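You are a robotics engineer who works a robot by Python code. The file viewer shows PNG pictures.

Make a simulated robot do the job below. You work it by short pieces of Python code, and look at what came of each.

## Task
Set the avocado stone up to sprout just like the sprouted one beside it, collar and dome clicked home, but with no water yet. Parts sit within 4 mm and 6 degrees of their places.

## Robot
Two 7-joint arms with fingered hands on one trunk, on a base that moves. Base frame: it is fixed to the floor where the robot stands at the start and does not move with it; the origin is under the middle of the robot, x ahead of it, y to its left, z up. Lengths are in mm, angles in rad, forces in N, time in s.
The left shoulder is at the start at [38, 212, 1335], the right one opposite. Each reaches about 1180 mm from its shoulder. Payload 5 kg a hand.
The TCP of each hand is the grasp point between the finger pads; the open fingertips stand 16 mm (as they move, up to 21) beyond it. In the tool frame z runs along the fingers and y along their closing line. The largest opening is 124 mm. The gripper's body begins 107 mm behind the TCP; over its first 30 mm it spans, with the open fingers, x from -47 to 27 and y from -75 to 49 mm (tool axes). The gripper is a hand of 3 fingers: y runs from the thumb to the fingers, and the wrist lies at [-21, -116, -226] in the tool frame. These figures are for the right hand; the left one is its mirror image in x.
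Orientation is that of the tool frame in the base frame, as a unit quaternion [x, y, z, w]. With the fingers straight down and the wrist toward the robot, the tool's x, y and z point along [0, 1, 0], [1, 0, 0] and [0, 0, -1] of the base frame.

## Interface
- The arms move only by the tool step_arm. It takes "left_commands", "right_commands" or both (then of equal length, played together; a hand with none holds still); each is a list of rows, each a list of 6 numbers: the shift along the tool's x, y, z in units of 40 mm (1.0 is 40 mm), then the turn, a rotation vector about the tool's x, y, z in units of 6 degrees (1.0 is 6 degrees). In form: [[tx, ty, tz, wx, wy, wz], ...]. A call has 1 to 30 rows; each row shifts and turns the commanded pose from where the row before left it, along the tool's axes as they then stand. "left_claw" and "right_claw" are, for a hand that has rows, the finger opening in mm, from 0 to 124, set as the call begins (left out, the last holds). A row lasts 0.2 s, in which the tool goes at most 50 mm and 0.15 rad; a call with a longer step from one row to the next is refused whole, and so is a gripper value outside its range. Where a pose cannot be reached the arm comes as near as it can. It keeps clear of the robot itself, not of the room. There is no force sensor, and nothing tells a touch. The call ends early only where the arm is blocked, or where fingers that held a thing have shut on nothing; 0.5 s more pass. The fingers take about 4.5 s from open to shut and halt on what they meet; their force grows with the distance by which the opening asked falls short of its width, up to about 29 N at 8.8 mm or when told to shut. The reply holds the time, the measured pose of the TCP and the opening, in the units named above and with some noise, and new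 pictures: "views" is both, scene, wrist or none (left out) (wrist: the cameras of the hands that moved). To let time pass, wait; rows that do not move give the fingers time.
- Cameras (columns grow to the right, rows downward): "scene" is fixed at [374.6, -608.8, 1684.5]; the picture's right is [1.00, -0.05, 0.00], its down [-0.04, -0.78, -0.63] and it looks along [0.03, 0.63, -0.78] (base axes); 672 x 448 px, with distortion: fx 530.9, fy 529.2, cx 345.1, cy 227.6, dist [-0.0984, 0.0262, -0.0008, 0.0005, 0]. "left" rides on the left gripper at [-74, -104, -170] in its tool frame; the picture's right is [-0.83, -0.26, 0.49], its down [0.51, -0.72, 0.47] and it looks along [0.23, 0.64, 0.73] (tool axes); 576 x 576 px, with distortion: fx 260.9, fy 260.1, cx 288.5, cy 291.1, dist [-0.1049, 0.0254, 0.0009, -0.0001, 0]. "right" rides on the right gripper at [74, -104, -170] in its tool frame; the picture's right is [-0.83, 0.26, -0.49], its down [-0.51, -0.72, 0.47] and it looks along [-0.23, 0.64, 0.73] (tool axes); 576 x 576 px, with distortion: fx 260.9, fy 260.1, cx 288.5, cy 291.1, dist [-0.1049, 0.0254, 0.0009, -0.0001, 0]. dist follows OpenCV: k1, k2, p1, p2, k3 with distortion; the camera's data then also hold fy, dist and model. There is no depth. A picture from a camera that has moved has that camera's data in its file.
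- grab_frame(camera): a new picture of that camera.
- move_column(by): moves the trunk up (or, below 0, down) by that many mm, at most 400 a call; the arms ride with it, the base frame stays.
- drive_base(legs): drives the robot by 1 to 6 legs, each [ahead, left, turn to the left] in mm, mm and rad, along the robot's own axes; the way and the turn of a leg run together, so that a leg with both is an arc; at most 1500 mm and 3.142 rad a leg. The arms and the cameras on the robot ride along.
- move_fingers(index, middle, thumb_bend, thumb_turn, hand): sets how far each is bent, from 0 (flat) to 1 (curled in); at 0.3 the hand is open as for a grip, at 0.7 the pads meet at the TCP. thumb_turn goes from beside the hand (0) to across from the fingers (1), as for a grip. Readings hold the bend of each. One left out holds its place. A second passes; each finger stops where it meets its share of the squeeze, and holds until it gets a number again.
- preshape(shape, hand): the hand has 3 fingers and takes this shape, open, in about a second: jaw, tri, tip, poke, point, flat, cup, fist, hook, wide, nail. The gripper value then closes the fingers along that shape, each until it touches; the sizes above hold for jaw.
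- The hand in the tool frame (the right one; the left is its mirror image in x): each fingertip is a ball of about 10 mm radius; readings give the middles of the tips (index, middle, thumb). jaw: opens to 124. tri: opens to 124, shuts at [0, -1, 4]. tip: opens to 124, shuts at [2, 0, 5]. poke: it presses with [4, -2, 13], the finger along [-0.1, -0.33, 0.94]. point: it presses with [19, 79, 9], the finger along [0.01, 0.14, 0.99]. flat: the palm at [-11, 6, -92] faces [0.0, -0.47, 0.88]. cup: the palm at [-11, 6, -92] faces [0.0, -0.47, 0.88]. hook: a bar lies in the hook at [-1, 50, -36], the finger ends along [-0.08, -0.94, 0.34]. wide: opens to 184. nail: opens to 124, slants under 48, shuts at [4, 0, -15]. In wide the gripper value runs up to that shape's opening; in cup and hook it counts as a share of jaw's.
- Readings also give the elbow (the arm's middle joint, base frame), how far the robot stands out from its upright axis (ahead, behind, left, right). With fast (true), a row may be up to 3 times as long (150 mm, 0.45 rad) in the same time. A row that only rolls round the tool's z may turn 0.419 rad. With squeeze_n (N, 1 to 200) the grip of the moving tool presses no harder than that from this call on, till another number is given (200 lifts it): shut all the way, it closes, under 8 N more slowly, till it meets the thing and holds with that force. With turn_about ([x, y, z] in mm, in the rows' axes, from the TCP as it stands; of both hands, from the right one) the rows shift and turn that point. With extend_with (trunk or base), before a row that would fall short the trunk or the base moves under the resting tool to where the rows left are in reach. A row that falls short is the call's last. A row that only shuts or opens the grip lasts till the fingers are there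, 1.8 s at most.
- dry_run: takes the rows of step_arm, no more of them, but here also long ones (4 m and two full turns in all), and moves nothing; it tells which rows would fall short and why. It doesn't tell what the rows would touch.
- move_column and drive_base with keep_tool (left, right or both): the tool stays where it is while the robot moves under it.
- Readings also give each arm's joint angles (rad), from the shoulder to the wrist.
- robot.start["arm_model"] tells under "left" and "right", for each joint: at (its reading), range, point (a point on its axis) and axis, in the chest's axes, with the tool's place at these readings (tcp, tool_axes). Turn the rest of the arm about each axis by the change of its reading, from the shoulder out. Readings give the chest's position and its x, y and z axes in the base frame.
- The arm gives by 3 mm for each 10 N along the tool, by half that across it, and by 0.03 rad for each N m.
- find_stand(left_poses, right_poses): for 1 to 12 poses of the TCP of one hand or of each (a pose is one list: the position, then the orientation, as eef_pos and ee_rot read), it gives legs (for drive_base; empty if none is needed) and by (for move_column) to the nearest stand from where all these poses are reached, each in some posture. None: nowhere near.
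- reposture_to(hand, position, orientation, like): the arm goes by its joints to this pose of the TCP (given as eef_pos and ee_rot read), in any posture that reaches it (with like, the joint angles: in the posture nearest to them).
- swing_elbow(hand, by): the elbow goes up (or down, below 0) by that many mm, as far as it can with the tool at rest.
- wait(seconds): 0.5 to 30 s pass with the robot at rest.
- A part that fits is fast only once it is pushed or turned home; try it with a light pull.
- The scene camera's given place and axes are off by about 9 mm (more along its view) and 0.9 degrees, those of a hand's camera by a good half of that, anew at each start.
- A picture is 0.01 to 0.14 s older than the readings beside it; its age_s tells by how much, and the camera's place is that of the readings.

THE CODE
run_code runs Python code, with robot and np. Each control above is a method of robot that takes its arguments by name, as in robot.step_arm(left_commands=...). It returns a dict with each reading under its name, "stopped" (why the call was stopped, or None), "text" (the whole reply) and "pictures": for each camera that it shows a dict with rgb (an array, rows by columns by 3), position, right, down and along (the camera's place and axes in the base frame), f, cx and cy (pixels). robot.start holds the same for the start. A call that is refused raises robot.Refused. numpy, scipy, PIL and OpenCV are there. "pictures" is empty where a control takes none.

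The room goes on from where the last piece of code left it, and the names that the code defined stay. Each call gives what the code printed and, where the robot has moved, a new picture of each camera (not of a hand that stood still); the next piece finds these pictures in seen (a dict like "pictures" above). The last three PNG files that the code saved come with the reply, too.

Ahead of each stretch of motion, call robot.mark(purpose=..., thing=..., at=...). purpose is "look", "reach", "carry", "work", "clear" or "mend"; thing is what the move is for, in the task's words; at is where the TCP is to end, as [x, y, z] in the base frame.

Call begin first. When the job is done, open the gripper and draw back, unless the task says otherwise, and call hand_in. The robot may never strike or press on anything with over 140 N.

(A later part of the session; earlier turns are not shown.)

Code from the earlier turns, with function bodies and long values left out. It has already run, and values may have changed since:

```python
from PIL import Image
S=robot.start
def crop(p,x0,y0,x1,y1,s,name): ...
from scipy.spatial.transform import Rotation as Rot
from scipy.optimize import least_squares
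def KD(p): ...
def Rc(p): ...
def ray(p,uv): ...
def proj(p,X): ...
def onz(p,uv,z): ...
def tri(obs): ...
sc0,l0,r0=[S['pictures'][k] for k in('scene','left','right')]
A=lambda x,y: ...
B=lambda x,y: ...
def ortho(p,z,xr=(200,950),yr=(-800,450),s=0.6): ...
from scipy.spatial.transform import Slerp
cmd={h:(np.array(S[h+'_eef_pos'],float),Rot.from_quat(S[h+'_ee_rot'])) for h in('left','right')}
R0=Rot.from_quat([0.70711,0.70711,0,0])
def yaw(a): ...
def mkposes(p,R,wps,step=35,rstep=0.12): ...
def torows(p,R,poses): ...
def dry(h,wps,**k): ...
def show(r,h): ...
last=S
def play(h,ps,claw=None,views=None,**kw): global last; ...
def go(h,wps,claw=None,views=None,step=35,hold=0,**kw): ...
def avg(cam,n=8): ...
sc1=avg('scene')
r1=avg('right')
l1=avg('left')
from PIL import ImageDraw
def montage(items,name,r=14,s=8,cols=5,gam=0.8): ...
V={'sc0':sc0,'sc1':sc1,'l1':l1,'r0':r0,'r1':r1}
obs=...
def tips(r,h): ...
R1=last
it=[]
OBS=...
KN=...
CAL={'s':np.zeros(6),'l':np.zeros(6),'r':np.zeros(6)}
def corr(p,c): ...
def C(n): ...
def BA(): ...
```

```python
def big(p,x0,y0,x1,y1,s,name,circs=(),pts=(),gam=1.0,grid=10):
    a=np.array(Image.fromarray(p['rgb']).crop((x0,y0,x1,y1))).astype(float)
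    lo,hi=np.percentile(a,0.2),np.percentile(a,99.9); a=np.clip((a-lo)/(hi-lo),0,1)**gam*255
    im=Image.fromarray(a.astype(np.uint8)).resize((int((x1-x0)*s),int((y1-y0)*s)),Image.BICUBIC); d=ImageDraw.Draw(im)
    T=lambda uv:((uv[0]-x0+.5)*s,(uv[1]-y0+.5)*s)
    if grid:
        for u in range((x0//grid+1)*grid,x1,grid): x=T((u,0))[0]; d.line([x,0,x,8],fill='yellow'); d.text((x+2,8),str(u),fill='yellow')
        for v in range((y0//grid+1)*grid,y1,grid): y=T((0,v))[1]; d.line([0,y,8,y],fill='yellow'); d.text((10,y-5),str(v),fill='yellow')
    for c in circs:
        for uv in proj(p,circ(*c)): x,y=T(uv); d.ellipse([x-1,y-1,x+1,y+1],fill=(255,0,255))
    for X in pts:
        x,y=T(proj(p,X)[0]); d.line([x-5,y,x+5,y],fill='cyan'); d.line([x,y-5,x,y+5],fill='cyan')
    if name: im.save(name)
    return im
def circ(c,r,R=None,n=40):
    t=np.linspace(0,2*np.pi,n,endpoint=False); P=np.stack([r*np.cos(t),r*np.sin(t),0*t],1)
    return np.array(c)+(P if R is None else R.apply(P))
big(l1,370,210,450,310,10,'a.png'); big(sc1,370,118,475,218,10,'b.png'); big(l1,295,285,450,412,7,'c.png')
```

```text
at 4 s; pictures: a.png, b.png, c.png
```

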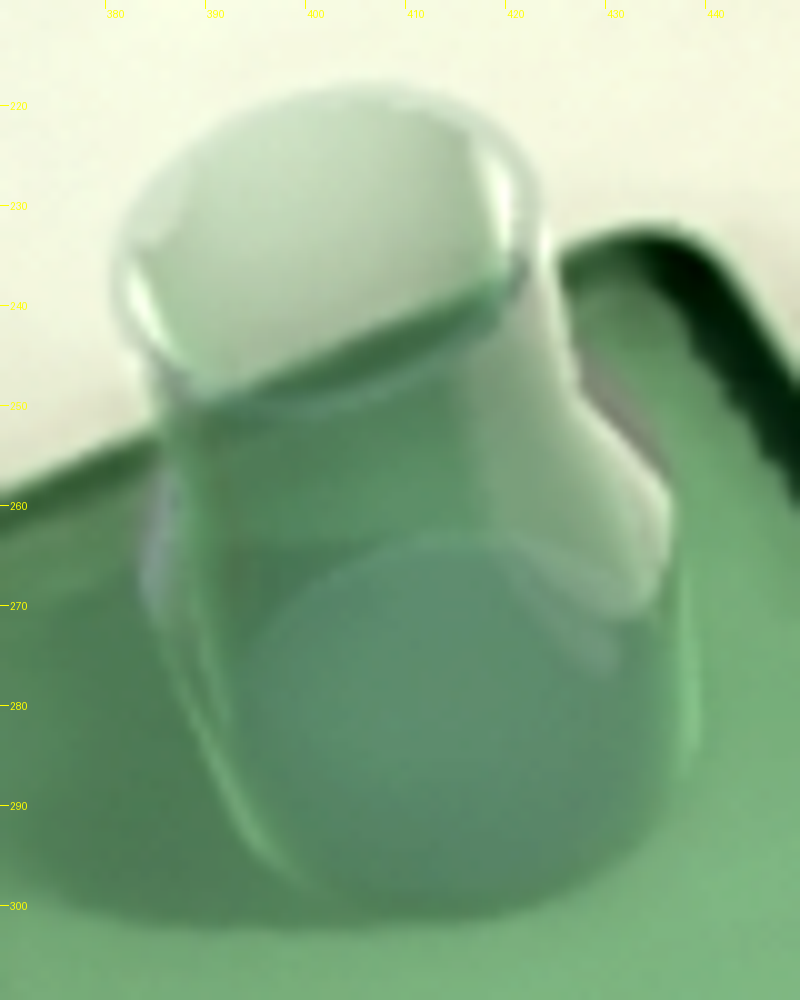

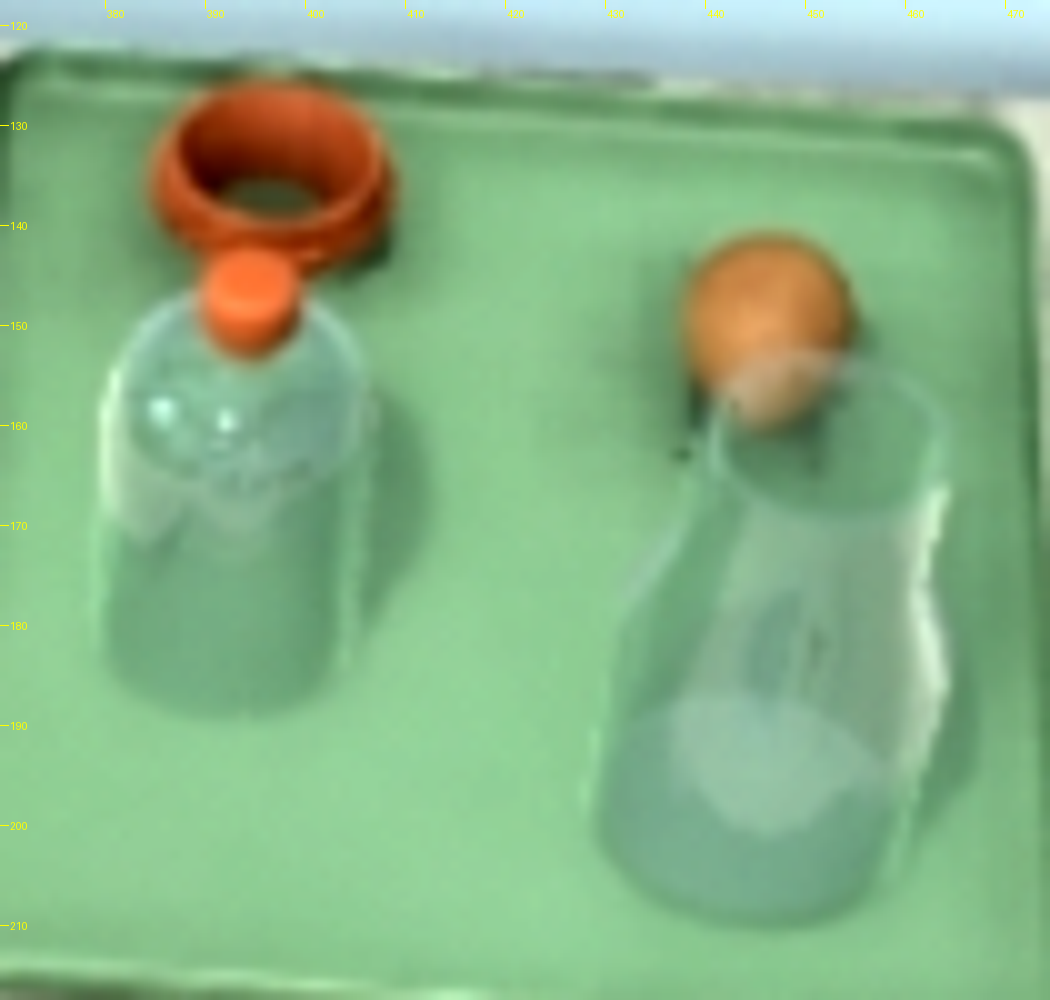

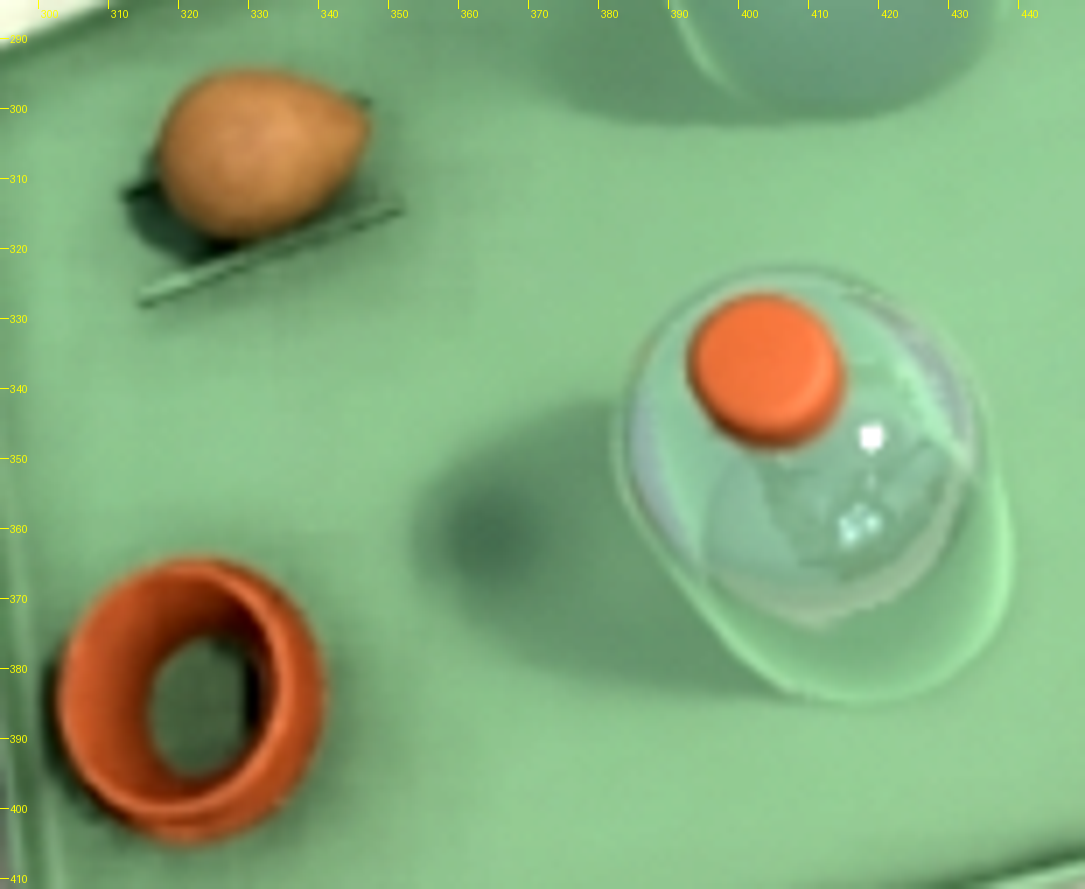

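```python
def px(pts,x0,y0,s): return [(x0+x/s-.5,y0+y/s-.5) for x,y in pts]
def fitc(views,g,z=None,r=None,xy=None):
    rs=[(ray(p,uv),p['f']) for p,uvs in views for uv in uvs]
    def f(x):
        res=[]
        for (o,d),ff in rs:
            t=(x[2]-o[2])/d[2]; P=o+d*t; res.append((np.hypot(*(P[:2]-x[:2]))-x[3])*ff/t)
        if z is not None: res.append((x[2]-z)*100)
        if r is not None: res.append((x[3]-r)*100)
        if xy is not None: res+=list((x[:2]-xy)*100)
        return res
    s=least_squares(f,g); return s.x,round(float(np.sqrt(np.mean(s.fun**2))),2)
vr_l=px([(111,285),(135,210),(200,135),(280,95),(365,80),(450,98),(515,145),(540,210),(530,275),(480,345),(400,395),(300,415),(200,402),(140,355)],370,210,10)
vr_s=px([(708,440),(740,380),(820,350),(900,375),(947,440),(915,500),(840,518),(760,500)],370,118,10)
vr=fitc([(C('l1'),vr_l),(C('sc1'),vr_s)],[650,150,900,25]);print('vase rim',vr)
vb=fitc([(C('l1'),px([(260,862),(320,898),(450,920),(560,900),(650,845),(695,770)],370,210,10)),(C('sc1'),px([(592,810),(620,875),(680,915),(760,930),(840,918),(900,870)],370,118,10))],[650,150,786,35]);print('vase base',vb)
ct_l=px([(57,695),(75,630),(125,578),(185,563),(245,585),(280,635),(289,690),(275,745),(235,792),(170,813),(105,795),(68,750)],295,285,7)
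ct_s=px([(165,150),(200,100),(275,78),(345,100),(385,160),(350,210),(275,228),(200,207)],370,118,10)
ct=fitc([(C('l1'),ct_l),(C('sc1'),ct_s)],[560,330,820,25]);print('collar top',ct)
cf=fitc([(C('l1'),px([(200,554),(265,575),(310,630),(327,700),(310,770),(260,825),(195,845),(130,825)],295,285,7)),(C('sc1'),px([(150,185),(180,240),(350,255),(396,185)],370,118,10))],[560,330,820,25]);print('flange',cf)
db=fitc([(C('l1'),px([(740,650),(800,692),(870,702),(940,682),(995,625),(1014,555)],295,285,7)),(C('sc1'),px([(98,640),(140,698),(225,718),(305,703),(355,650)],370,118,10))],[540,210,786,30]);print('dome base',db)
kt=fitc([(C('l1'),px([(688,360),(710,312),(762,292),(815,315),(836,365),(812,415),(760,430),(708,408)],295,285,7)),(C('sc1'),px([(202,285),(250,248),(302,285),(250,320)],370,118,10))],[540,210,886,12]);print('knob top',kt)
ci_s=px([(233,440),(280,320),(420,263),(545,315),(594,435),(540,560),(410,606),(280,558)],260,340,8)
ci_r=px([(130,825),(160,770),(232,747),(300,767),(331,820),(300,877),(230,899),(160,878)],40,90,4)
print('coaster in',fitc([(C('sc1'),ci_s),(C('r1'),ci_r)],[345,-290,798,40],z=798))
print('model',onz(C('r1'),(138.8,427.5),795))
cs=[(v[0][:3],v[0][3]) for v in(vr,vb,ct,cf,db,kt)]
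big(C('l1'),295,210,450,412,5,'a.png',cs); big(C('sc1'),370,118,475,218,10,'b.png',cs+[([*vr[0][:2],z],36) for z in (835,)]+[([*vr[0][:2],870],26)])
big(C('r1'),165,105,255,195,10,'c.png',cs)
```

```text
vase rim (array([651.29, 143.68, 906.13,  25.71]), 0.52)
vase base (array([652.08, 143.58, 789.98,  37.28]), 0.35)
collar top (array([569.26, 342.51, 808.85,  26.48]), 0.2)
flange (array([568.83, 341.91, 798.75,  30.38]), 0.26)
dome base (array([541.83, 208.58, 786.56,  30.33]), 0.29)
knob top (array([541.05, 208.69, 893.17,  10.86]), 0.17)
coaster in (array([ 345.08, -288.58,  798.  ,   38.47]), 0.31)
model [ 400.95 -518.53  795.  ]
at 4 s; pictures: a.png, b.png, c.png
```

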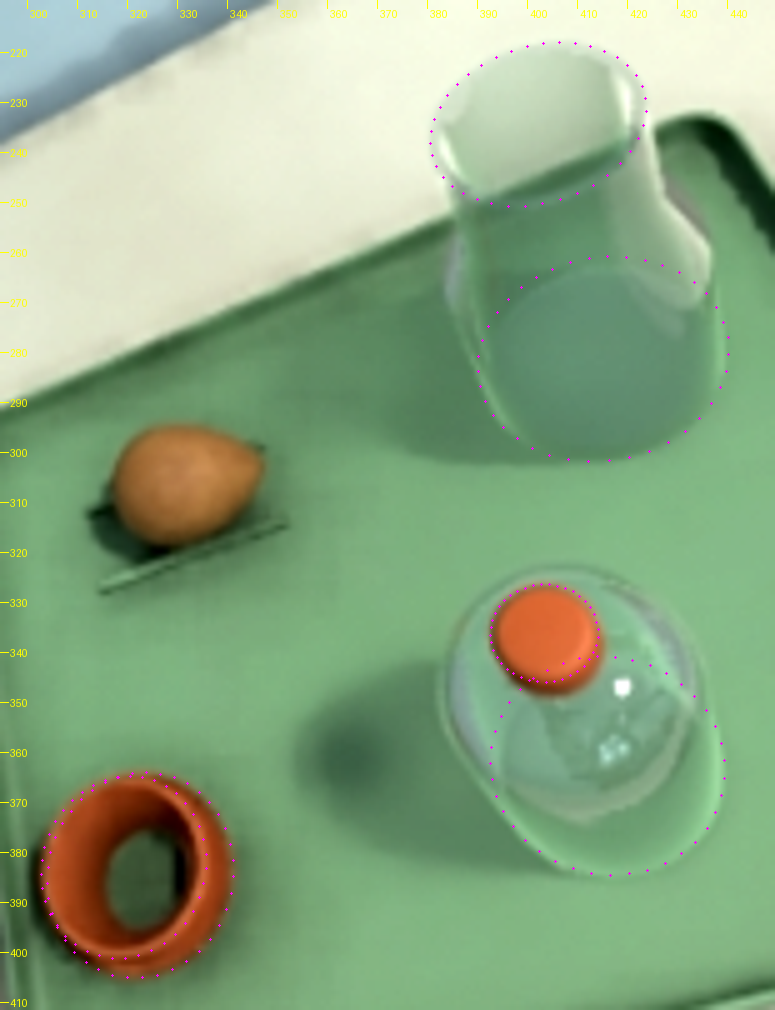

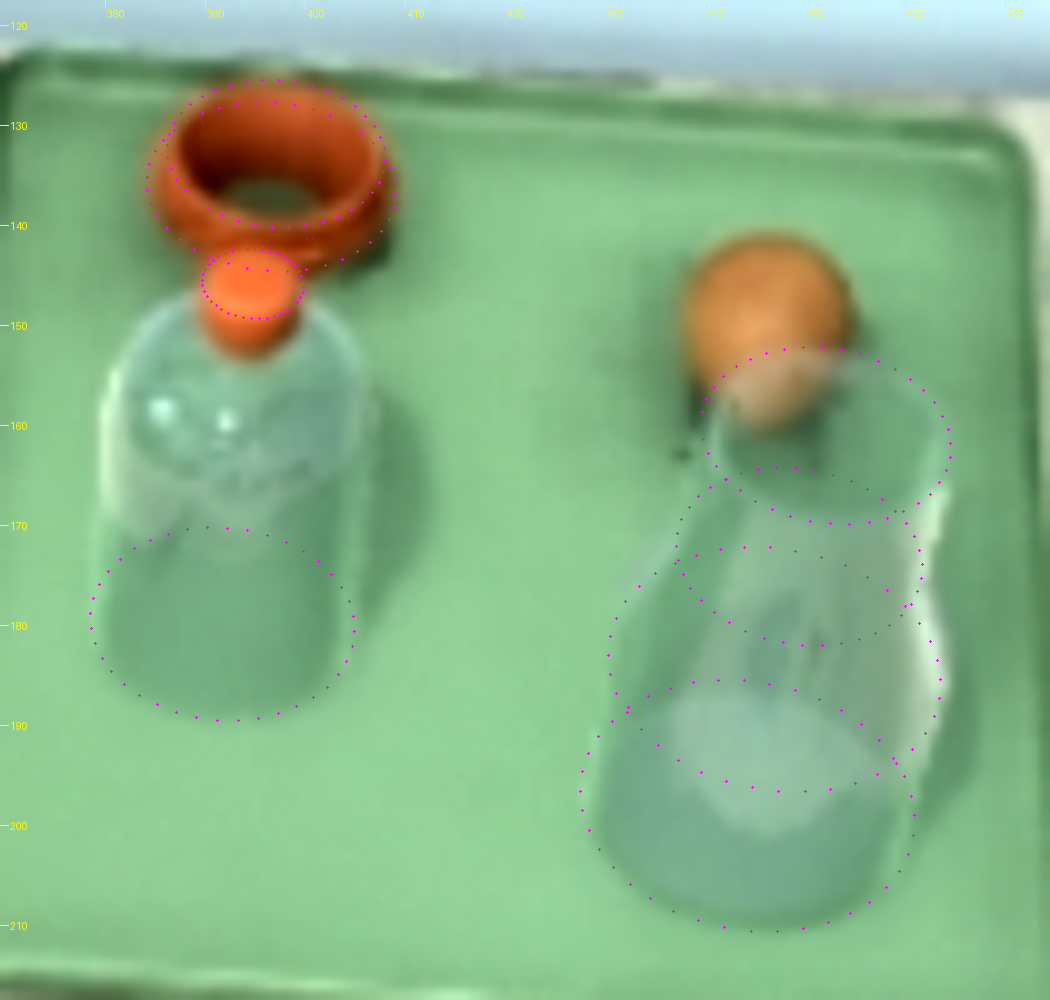

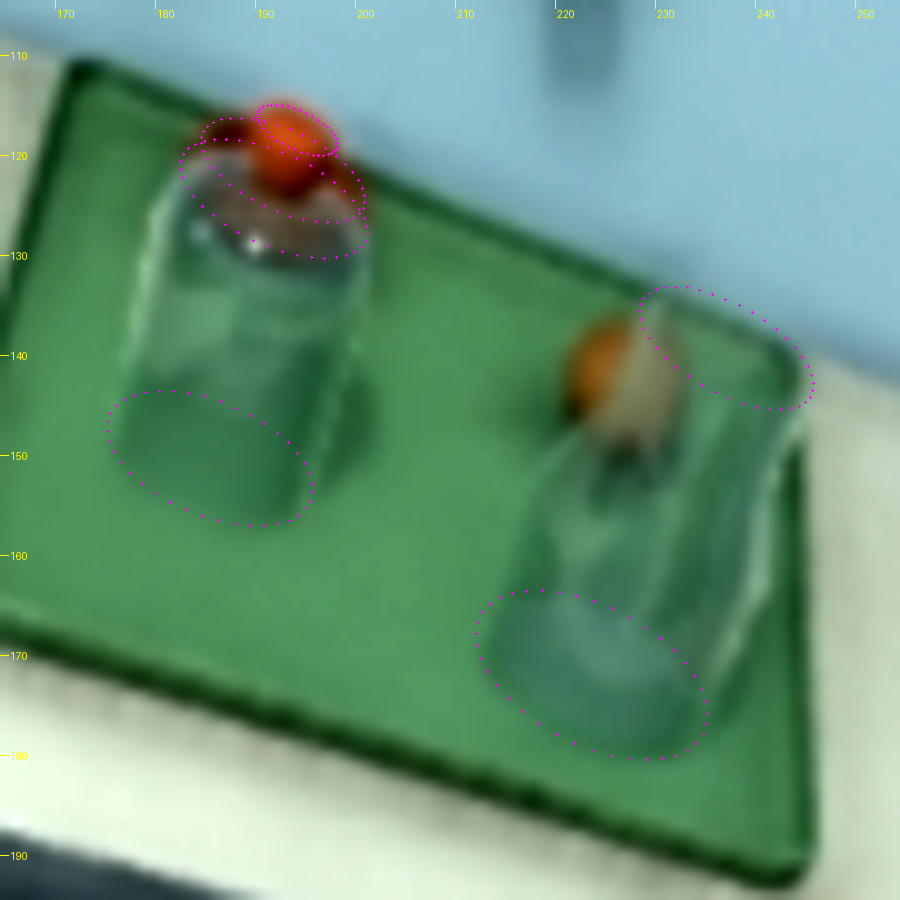

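```python
Rv=yaw(-25)*R0; Rp=yaw(-60)*R0
vc=np.array([651.4,143.7,0]); tv=vc-Rv.apply([3,1,0])
Z=lambda p,z:np.array([p[0],p[1],z],float)
def dryl(h,wps):
    r=robot.dry_run(**{h+'_commands':torows(*cmd[h],[(np.array(a,float),b) for a,b in wps])}); print(r['text'])
dryl('left',[(Z(tv,950),Rv),(Z(tv,895),Rv),(Z(tv,980),Rv),([500,-70,980],yaw(-42)*R0),([345,-289,980],Rp),([345,-289,895],Rp),([345,-289,1090],Rp)])
robot.mark(purpose='reach',thing='glass vase',at=list(Z(tv,895)))
r=go('left',[(Z(tv+[-15,18,0],975),yaw(-22)*R0),(Z(tv,950),Rv)],claw=85)
V['l2']=avg('left');V['sc2']=avg('scene');V['r2']=avg('right');RD={'2':r}
big(C('l2'),150,150,500,500,3,'a.png',cs,tips(r,'left'),grid=50)
```

```text
every row is in reach
left fingertips at the last pose, as now bent (base frame): [[372.0, -356.0, 1085.0], [394.0, -343.0, 1084.0], [308.0, -227.0, 1088.0]]
t 5.4 stopped None
  eef_pos [647.6, 141.9, 950.9]
  ee_rot [0.843, 0.538, 0.001, -0.004]
  width 85.2
  bend [0.42, 0.43, 0.43, 0.99]
  fingertips [[-7.7, 50.9, 4.6], [15.0, 51.8, 5.4], [-0.4, -52.4, 4.0]]
  joint angles [0.606, 0.216, -0.162, 2.054, 0.408, -1.676, -0.08]
  elbow [220.4, 309.8, 903.4]
  err [-1.63  0.5   0.9 ] [0.45 0.15 0.09] chest [18.7, -0.6, 1340.8]
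at 5 s; pictures: scene, left, a.png
```

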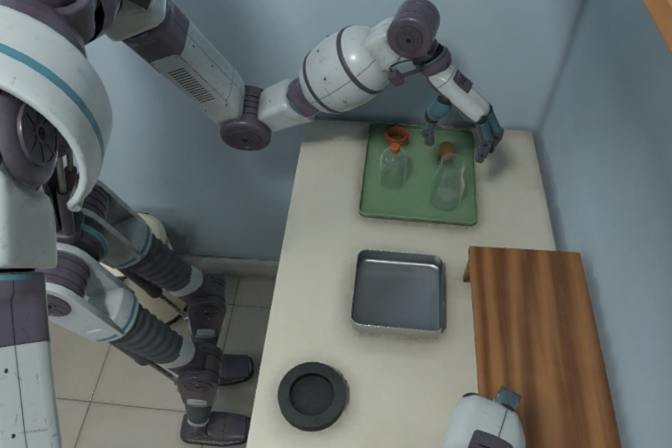

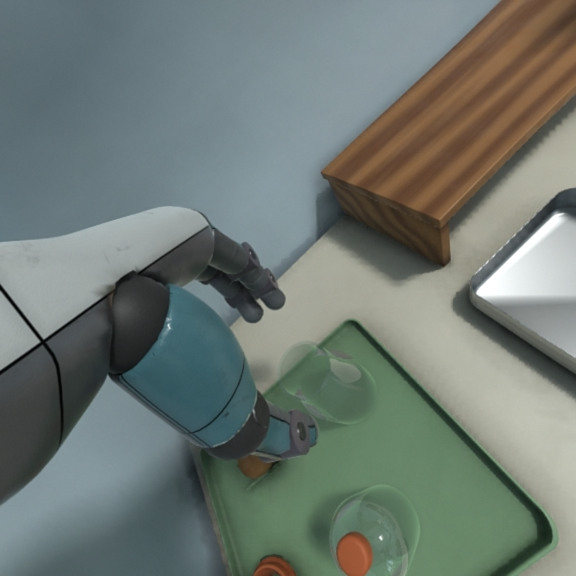

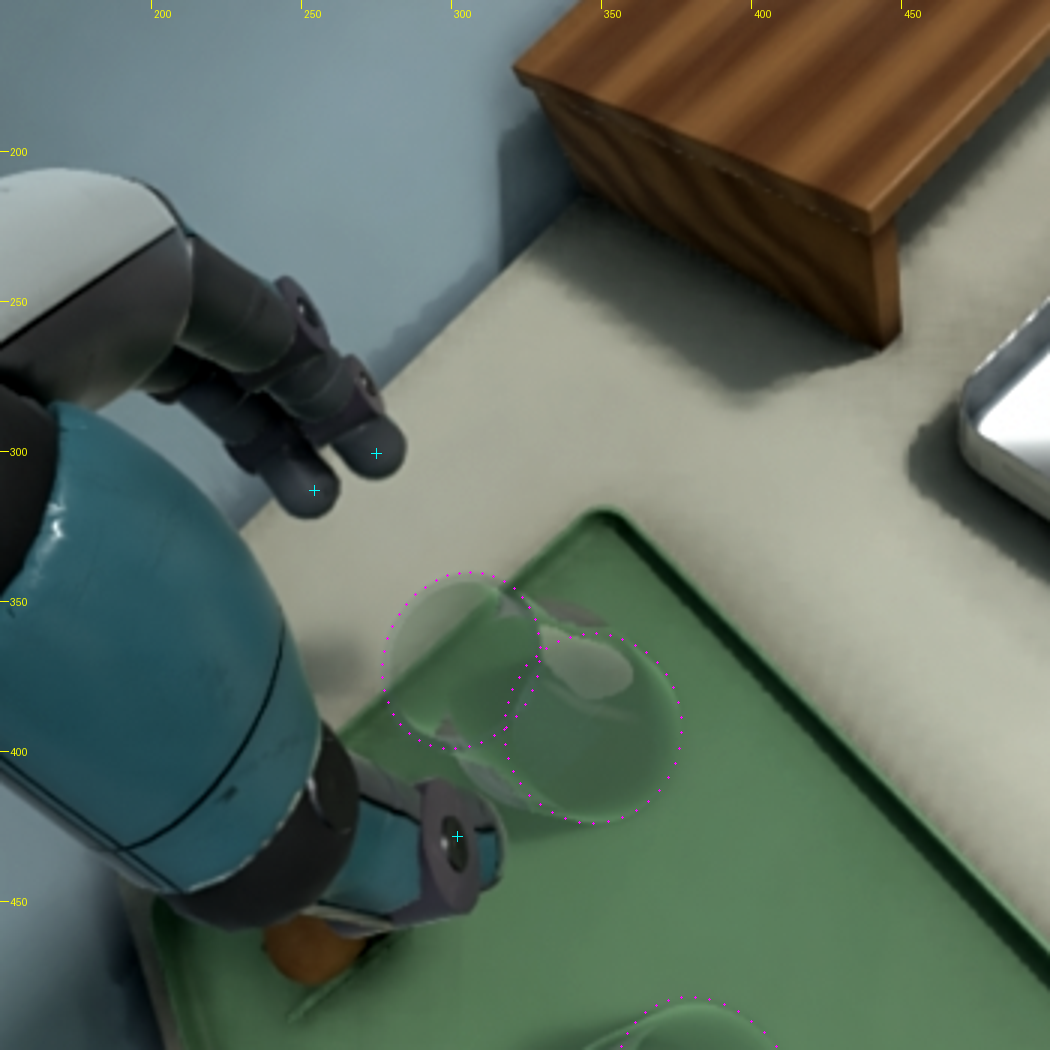

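```python
PT={'sBL':[856.76,-81.93,880.78],'sFL':[650.28,-53.66,880.72],'tfi':[652.9,-71.53,782.83],'tfo':[654.83,-59.88,782.77],'knob':[541.09,208.83,887.08]}
it=[(n,V['l2'],proj(C('l2'),X)[0]) for n,X in PT.items()]
for vn in('l2','sc2','r2'):
    for j,uv in enumerate(proj(C(vn),tips(r,'left'))): it.append((f'{vn} {j}',V[vn],uv))
montage(it,'a.png')
big(C('l2'),265,330,385,435,9,'b.png')
big(C('l2'),240,475,430,576,6,'c.png',cs)
```

```text
at 5 s; pictures: a.png, b.png, c.png
```

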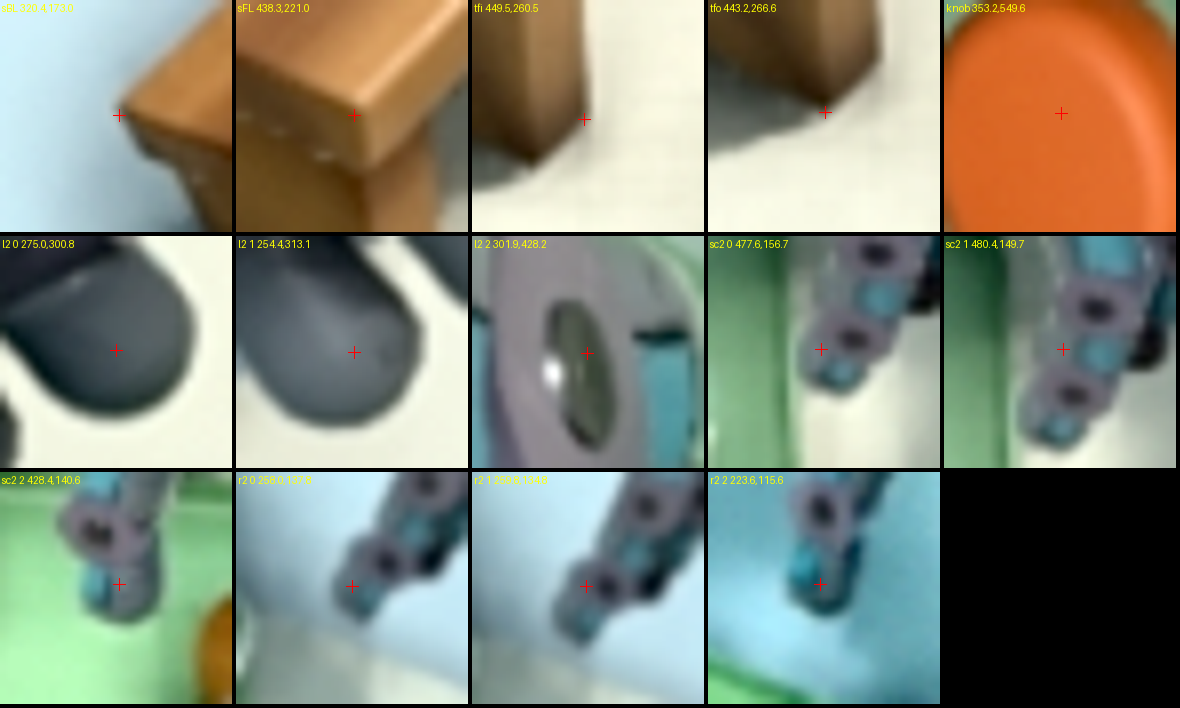

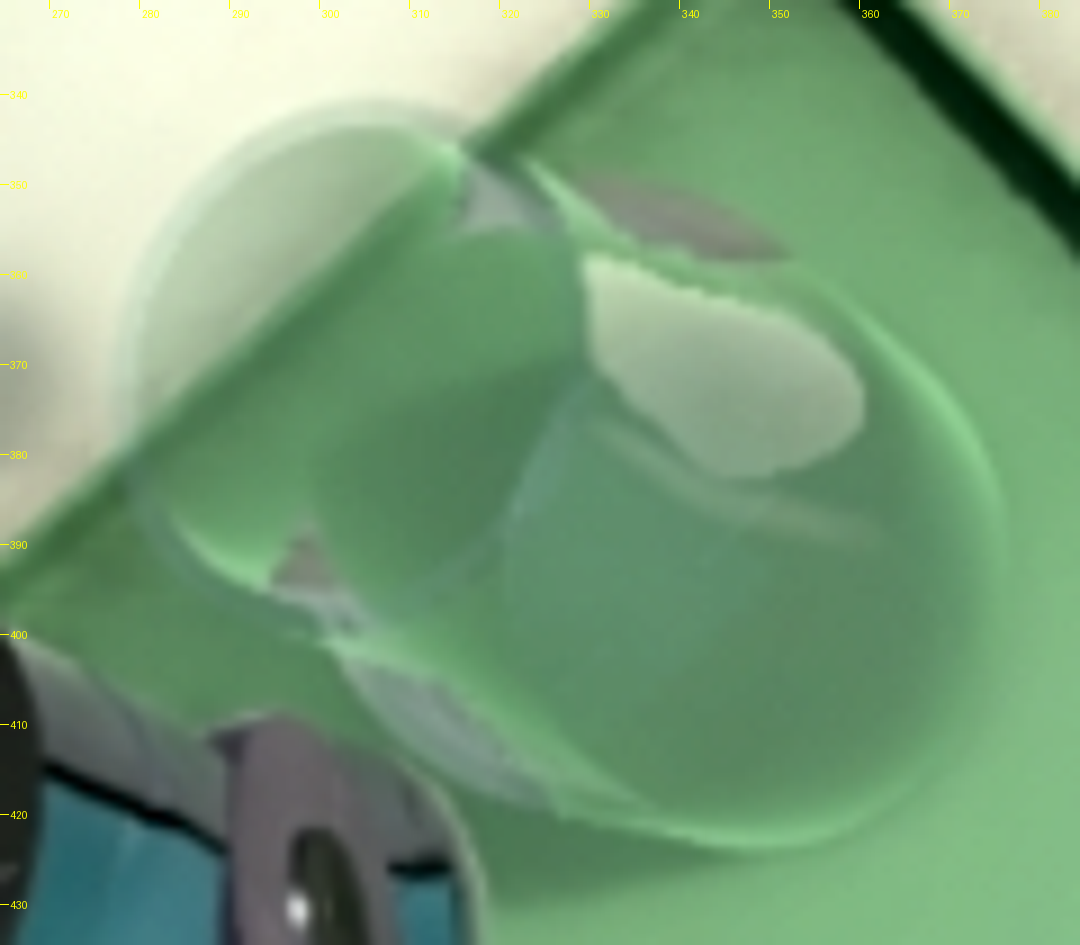

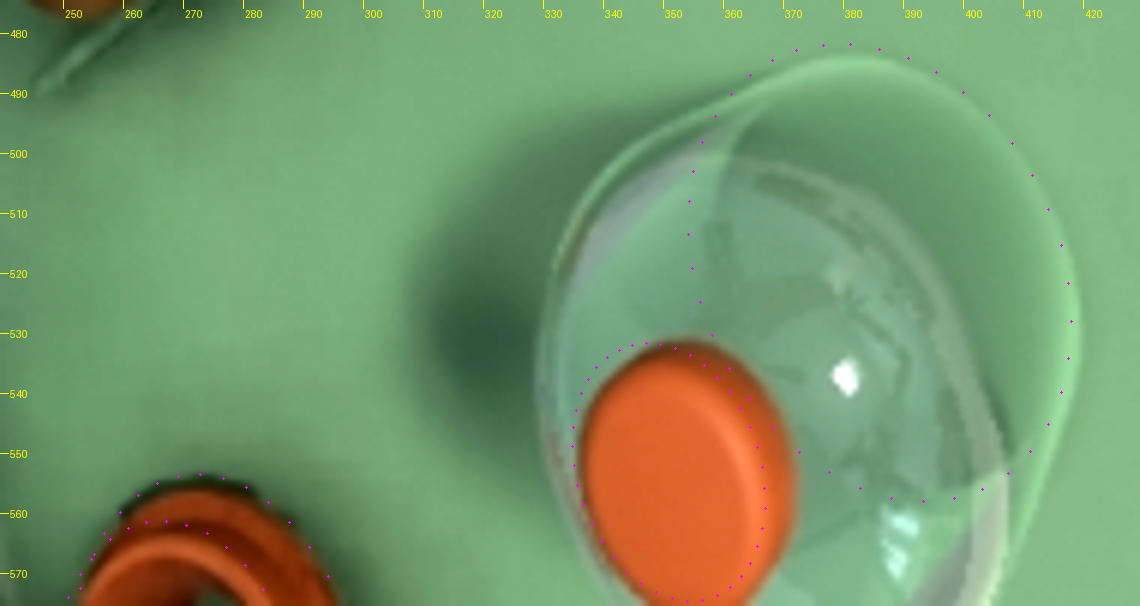

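```python
OBS+=[('sBL','l2',(320.2,172.0)),('sFL','l2',(439,220.6)),('tfi','l2',(450.2,260.2)),('tfo','l2',(443.7,266.7)),('knob','l2',(354,554),2)]
T2=tips(RD['2'],'left')
KN+=[(T2[0],'l2',(274.2,298.9),1),(T2[1],'l2',(252.3,312.1),1),(T2[2],'sc2',(428.8,140.7),.7),(T2[0],'sc2',(479.1,158.1),1),(T2[0],'r2',(258.9,137.8),1),(T2[2],'r2',(223.8,115.6),.7)]
import io,contextlib
def BAq():
    b=io.StringIO()
    with contextlib.redirect_stdout(b): BA()
    print('\n'.join(l for l in b.getvalue().split('\n') if not l.startswith('(') or max(abs(float(t)) for t in l[l.index('[')+1:l.index(']')].split())>.8))
BAq()
vr_2=px([(112,390),(125,290),(175,200),(260,125),(370,97),(470,130),(560,215),(592,330),(560,470),(480,580),(310,630),(210,595),(135,510)],265,330,9)
vr=fitc([(C('l1'),vr_l),(C('sc1'),vr_s),(C('l2'),vr_2)],[650,150,900,25]);print('vase rim',vr)
print(fitc([(C('l2'),px([(900,345),(975,440),(1007,560),(985,700),(900,805),(770,851),(660,838)],265,330,9))],[650,150,786,35],z=786))
```

```text
('sFR', 'r1') [ 1.02 -0.76]
('tfo', 'sc1') [-0.   -0.95]
tip l1 [-0.45 -1.93]
tip l1 [-0.15 -0.22]
tip r1 [-0.09 -0.58]
tip r1 [-0.05 -0.54]
tip sc0 [0.39 0.66]
tip sc0 [0.08 0.69]
tip sc1 [ 0.43 -0.09]
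tip r1 [ 0.08 -0.11]
tip l2 [0.41 0.82]
tip l2 [1.42 0.08]
tip sc2 [-0.1   0.05]
tip sc2 [-1.17 -1.29]
tip r2 [-0.62  0.02]
tip r2 [0.08 0.08]
{'s': array([ 9.42,  6.15, -4.85,  1.25, -0.39, -0.69]), 'l': array([ 5.18, -1.21, 18.85, -0.26,  0.17,  0.16]), 'r': array([ 2.59, -4.17, -4.51,  0.15, -0.06,  0.1 ])} [782.74 880.48] [4.55 3.46 2.25 0.18 0.24 0.15 0.87 0.96 1.48 0.18 0.16 0.11 1.09 0.94 1.18 0.09 0.14 0.11 1.27 1.02]
Stone [676.79 279.4  808.62] [1.76 2.07 2.45]
coast [ 343.66 -288.93  797.62] [1.42 2.45 5.07]
knob [540.44 209.33 887.5 ] [1.06 0.8  1.63]
sBL [856.26 -81.8  880.56] [0.96 0.69 1.05]
sFL [649.77 -53.15 880.43] [0.75 0.7  1.  ]
sFR [ 588.16 -497.35  880.46] [1.06 1.71 1.06]
tBL [915.4  359.93 782.73] [2.15 1.77 1.3 ]
tFL [346.14 438.53 782.74] [1.6  3.05 1.3 ]
tfi [652.13 -71.37 782.78] [0.88 0.78 1.25]
tfo [653.97 -59.45 782.73] [0.94 0.88 1.29]

vase rim (array([650.88, 144.17, 905.61,  25.73]), 0.49)
(array([651.87, 144.3 , 786.  ,  36.62]), 0.2)
at 5 s; pictures: none, as the robot has not moved
```

```python
vc=np.array([651.1,144.2,0]); tv=vc-Rv.apply([2.5,1,0])+[1,-.3,0]
r=go('left',[(Z(tv,896),Rv)],claw=70,step=19)
r=play('left',[cmd['left']],claw=0,squeeze_n=15)
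V['l3']=avg('left');V['sc3']=avg('scene');RD['3']=r
big(C('l3'),200,260,380,440,6,'a.png',[(vr[0][:3],vr[0][3]),([651.8,144.3,786],36.6)],tips(r,'left'))
big(C('sc3'),405,120,500,220,9,'b.png',[(vr[0][:3],vr[0][3]),([651.8,144.3,786],36.6)],tips(r,'left'))
```

```text
t 6.5 stopped None
  eef_pos [648.6, 143.9, 895.5]
  ee_rot [0.843, 0.539, 0.001, -0.001]
  width 70.3
  bend [0.47, 0.48, 0.48, 1.0]
  fingertips [[-8.5, 44.6, 4.7], [15.3, 44.4, 5.3], [-0.3, -45.5, 3.9]]
  joint angles [0.534, 0.223, -0.168, 2.004, 0.394, -1.557, -0.108]
  elbow [187.2, 312.2, 895.4]
  err [-1.54  1.84 -0.5 ] [ 0.16 -0.04  0.19] chest [18.8, -0.7, 1340.8]
t 8.5 stopped None
  eef_pos [648.6, 144.0, 895.3]
  ee_rot [0.842, 0.539, 0.001, -0.001]
  width 42.0
  bend [0.56, 0.57, 0.56, 1.0]
  fingertips [[-9.7, 31.3, 5.0], [14.3, 29.8, 4.6], [-0.8, -33.9, 2.9]]
  joint angles [0.534, 0.223, -0.168, 2.004, 0.394, -1.555, -0.108]
  elbow [188.2, 313.9, 891.3]
  err [-1.54  1.94 -0.7 ] [ 0.16 -0.04  0.25] chest [18.9, -0.7, 1340.8]
at 8 s; pictures: scene, left, a.png, b.png
```

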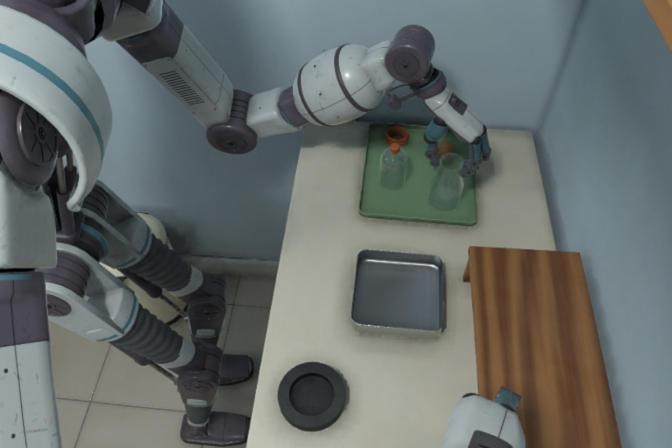

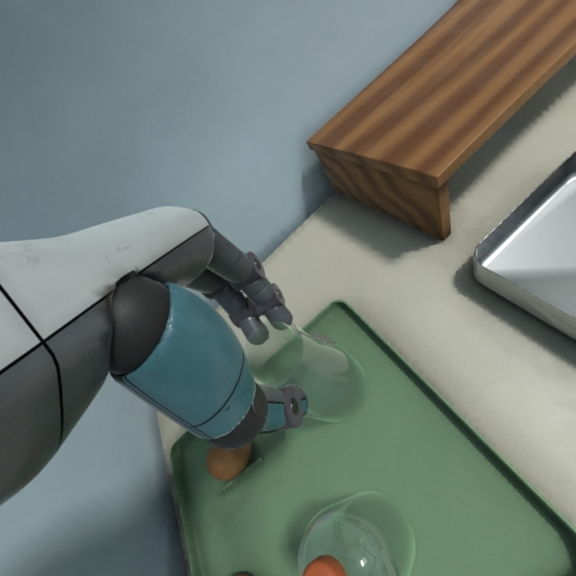

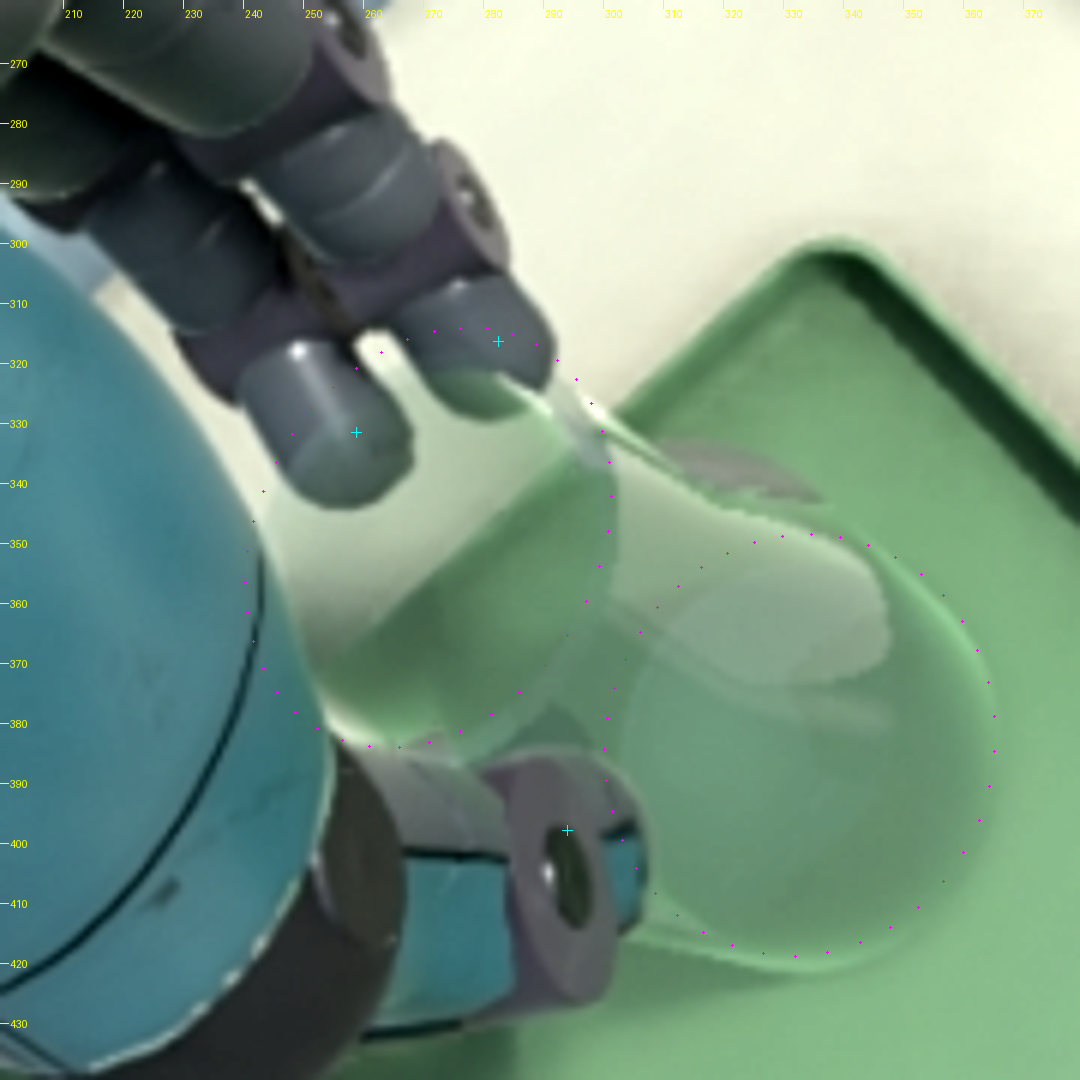

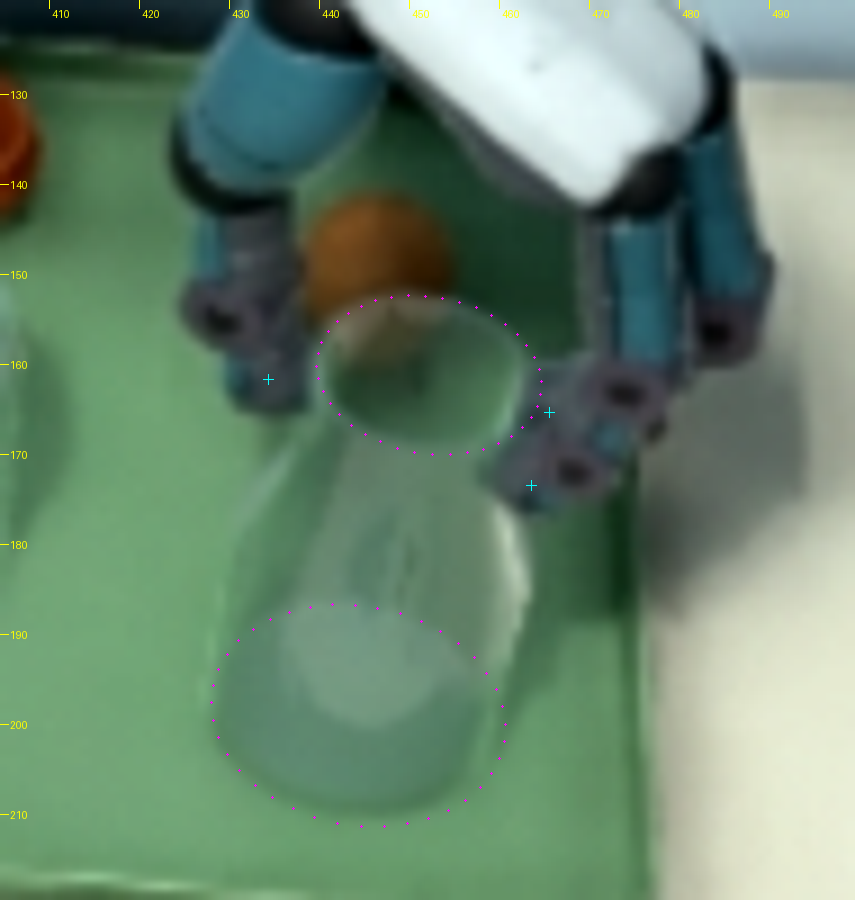

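```python
def smooth(h,wps,rad=35,step=38,rstep=0.12):
    # polyline with rounded corners, eased at both ends
    P=[cmd[h][0]]+[np.array(w[0],float) for w in wps]; Q=[cmd[h][1]]+[w[1] for w in wps]
    L=np.r_[0,np.cumsum([max(np.linalg.norm(P[i+1]-P[i]),(Q[i].inv()*Q[i+1]).magnitude()/rstep*step,1e-3) for i in range(len(wps))])]
    P=np.array(P); sl=Slerp(L,Rot.concatenate(Q)); pos=lambda s:np.stack([np.interp(s,L,P[:,k]) for k in range(3)],-1)
    n=int(np.ceil(L[-1]/step+1.7)); n=max(n,4); w=np.ones(n); w[0]=w[-1]=.4; w[1]=w[-2]=.75; ss=np.cumsum(w)/w.sum()*L[-1]; out=[]
    for s in ss:
        s=min(s,L[-1]); k=min(rad,s,L[-1]-s); out.append((pos(np.linspace(s-k,s+k,21)).mean(0),sl(s)))
    return out
cc=np.array([344,-288.6,0]); tp=cc-Rp.apply([1,0,0])
robot.mark(purpose='carry',thing='glass vase',at=list(Z(tp,899)))
ps=smooth('left',[(Z(tv,965),Rv),(Z(tp+[20,30,0],965),yaw(-58)*R0),(Z(tp,925),Rp)]);print(len(ps))
r=play('left',ps)
def snap(n):
    V['l'+n]=avg('left');V['sc'+n]=avg('scene');V['r'+n]=avg('right');RD[n]=last
snap('4')
big(C('l4'),230,290,420,470,6,'a.png',[([*cc[:2],798],38.5)],tips(r,'left'))
Image.fromarray(V['r4']['rgb']).save('b.png')
```

```text
18
t 12.5 stopped None
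  eef_pos [341.3, -290.4, 924.9]
  ee_rot [0.966, 0.258, -0.001, -0.001]
  width 42.2
  bend [0.56, 0.58, 0.57, 1.0]
  fingertips [[-9.7, 31.3, 5.0], [15.2, 28.7, 5.1], [-1.3, -33.8, 3.7]]
  joint angles [0.867, 0.07, -1.288, 2.136, 0.353, -1.574, 0.501]
  elbow [309.9, 211.2, 939.3]
  err [-1.83 -1.3  -0.1 ] [ 0.08  0.14 -0.09] chest [18.8, -0.9, 1341.0]
at 13 s; pictures: scene, left, a.png, b.png
```

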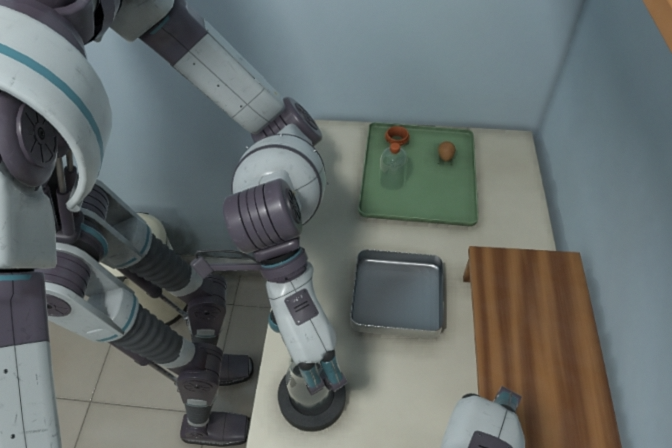

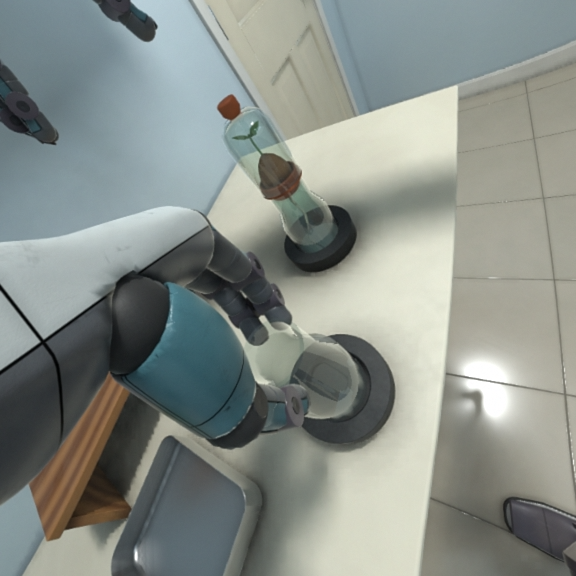

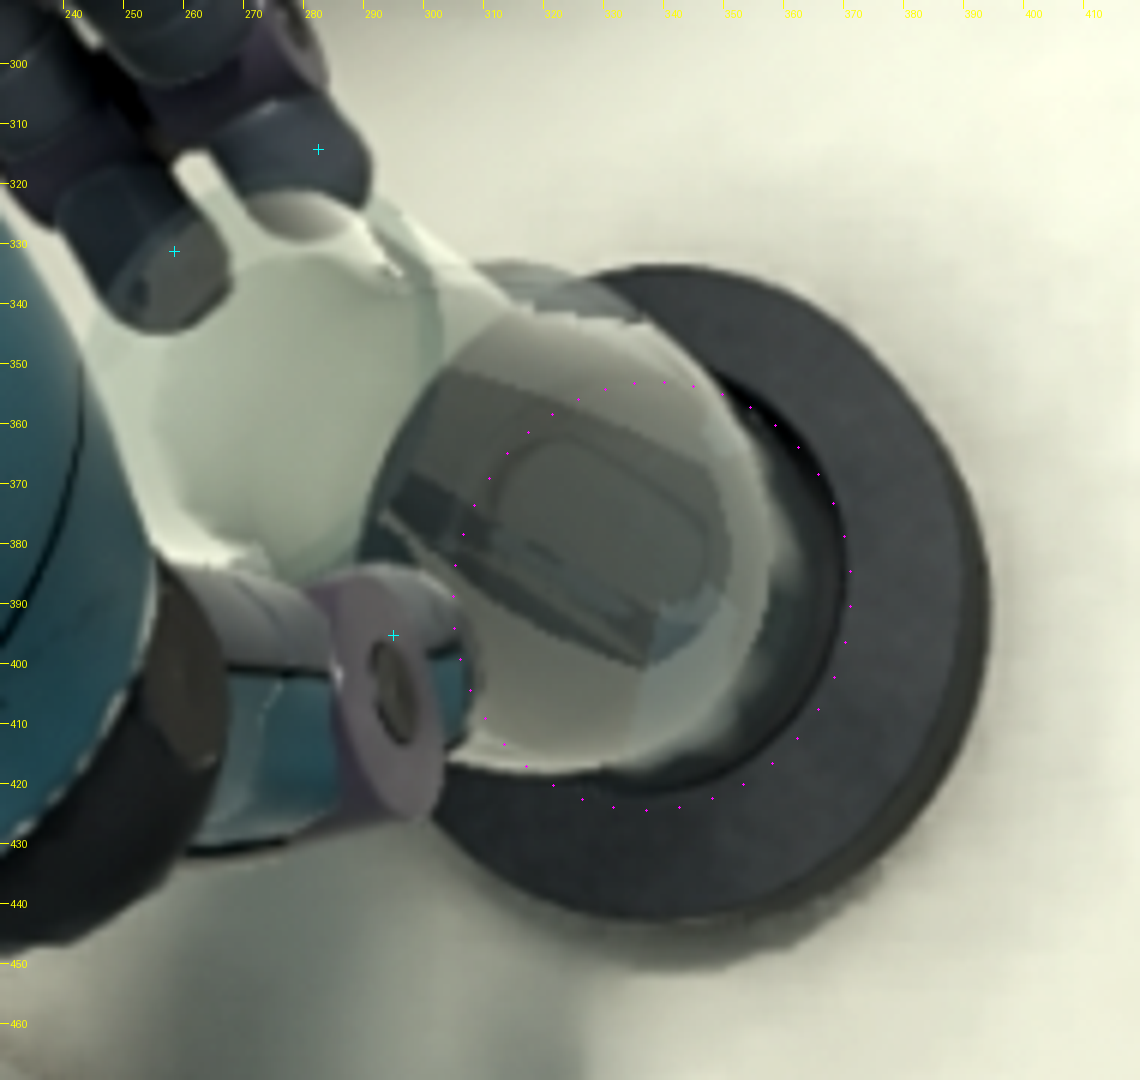

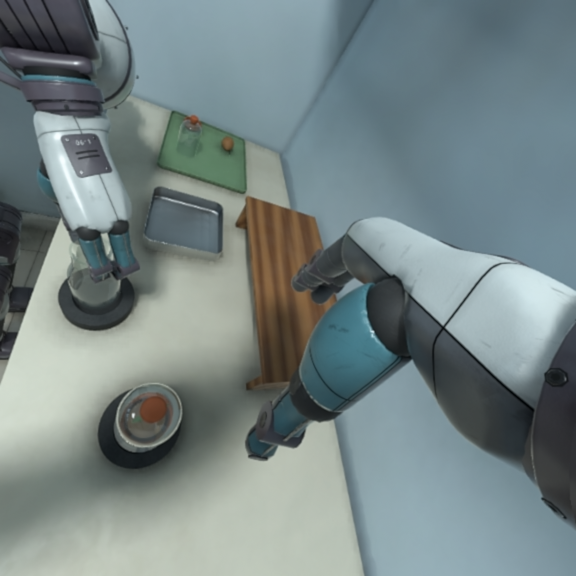

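```python
def pose(r,h='left'): return np.array(r[h+'_eef_pos'],float),Rot.from_quat(r[h+'_ee_rot'])
def viacam(X,a,b):
    A_,B_=C(a),C(b); return B_['position']+Rc(B_).T@(Rc(A_)@(np.array(X)-A_['position']))
b4=viacam([651,143.5,786],'l3','l4'); t4=viacam([650,143.5,905.6],'l3','l4'); print(b4,t4)
big(C('l4'),205,85,365,280,6,'a.png')
big(C('l4'),240,300,400,450,7,'b.png',[(b4,36.6),(t4,25.7)],gam=.6)
i1=big(C('sc4'),270,350,355,435,7,None,[(b4,36.6),([*cc[:2],798],38.5)],gam=.6); i2=big(C('r4'),52,250,137,335,7,None,[(b4,36.6),([*cc[:2],798],38.5)],gam=.6)
def side(ims,name):
    M=Image.new('RGB',(sum(i.width for i in ims),max(i.height for i in ims)));x=0
    for i in ims: M.paste(i,(x,0)); x+=i.width
    M.save(name)
side([i1,i2],'c.png')
```

```text
[ 342.99 -291.09  814.39] [ 342.58 -290.33  933.99]
at 13 s; pictures: a.png, b.png, c.png
```

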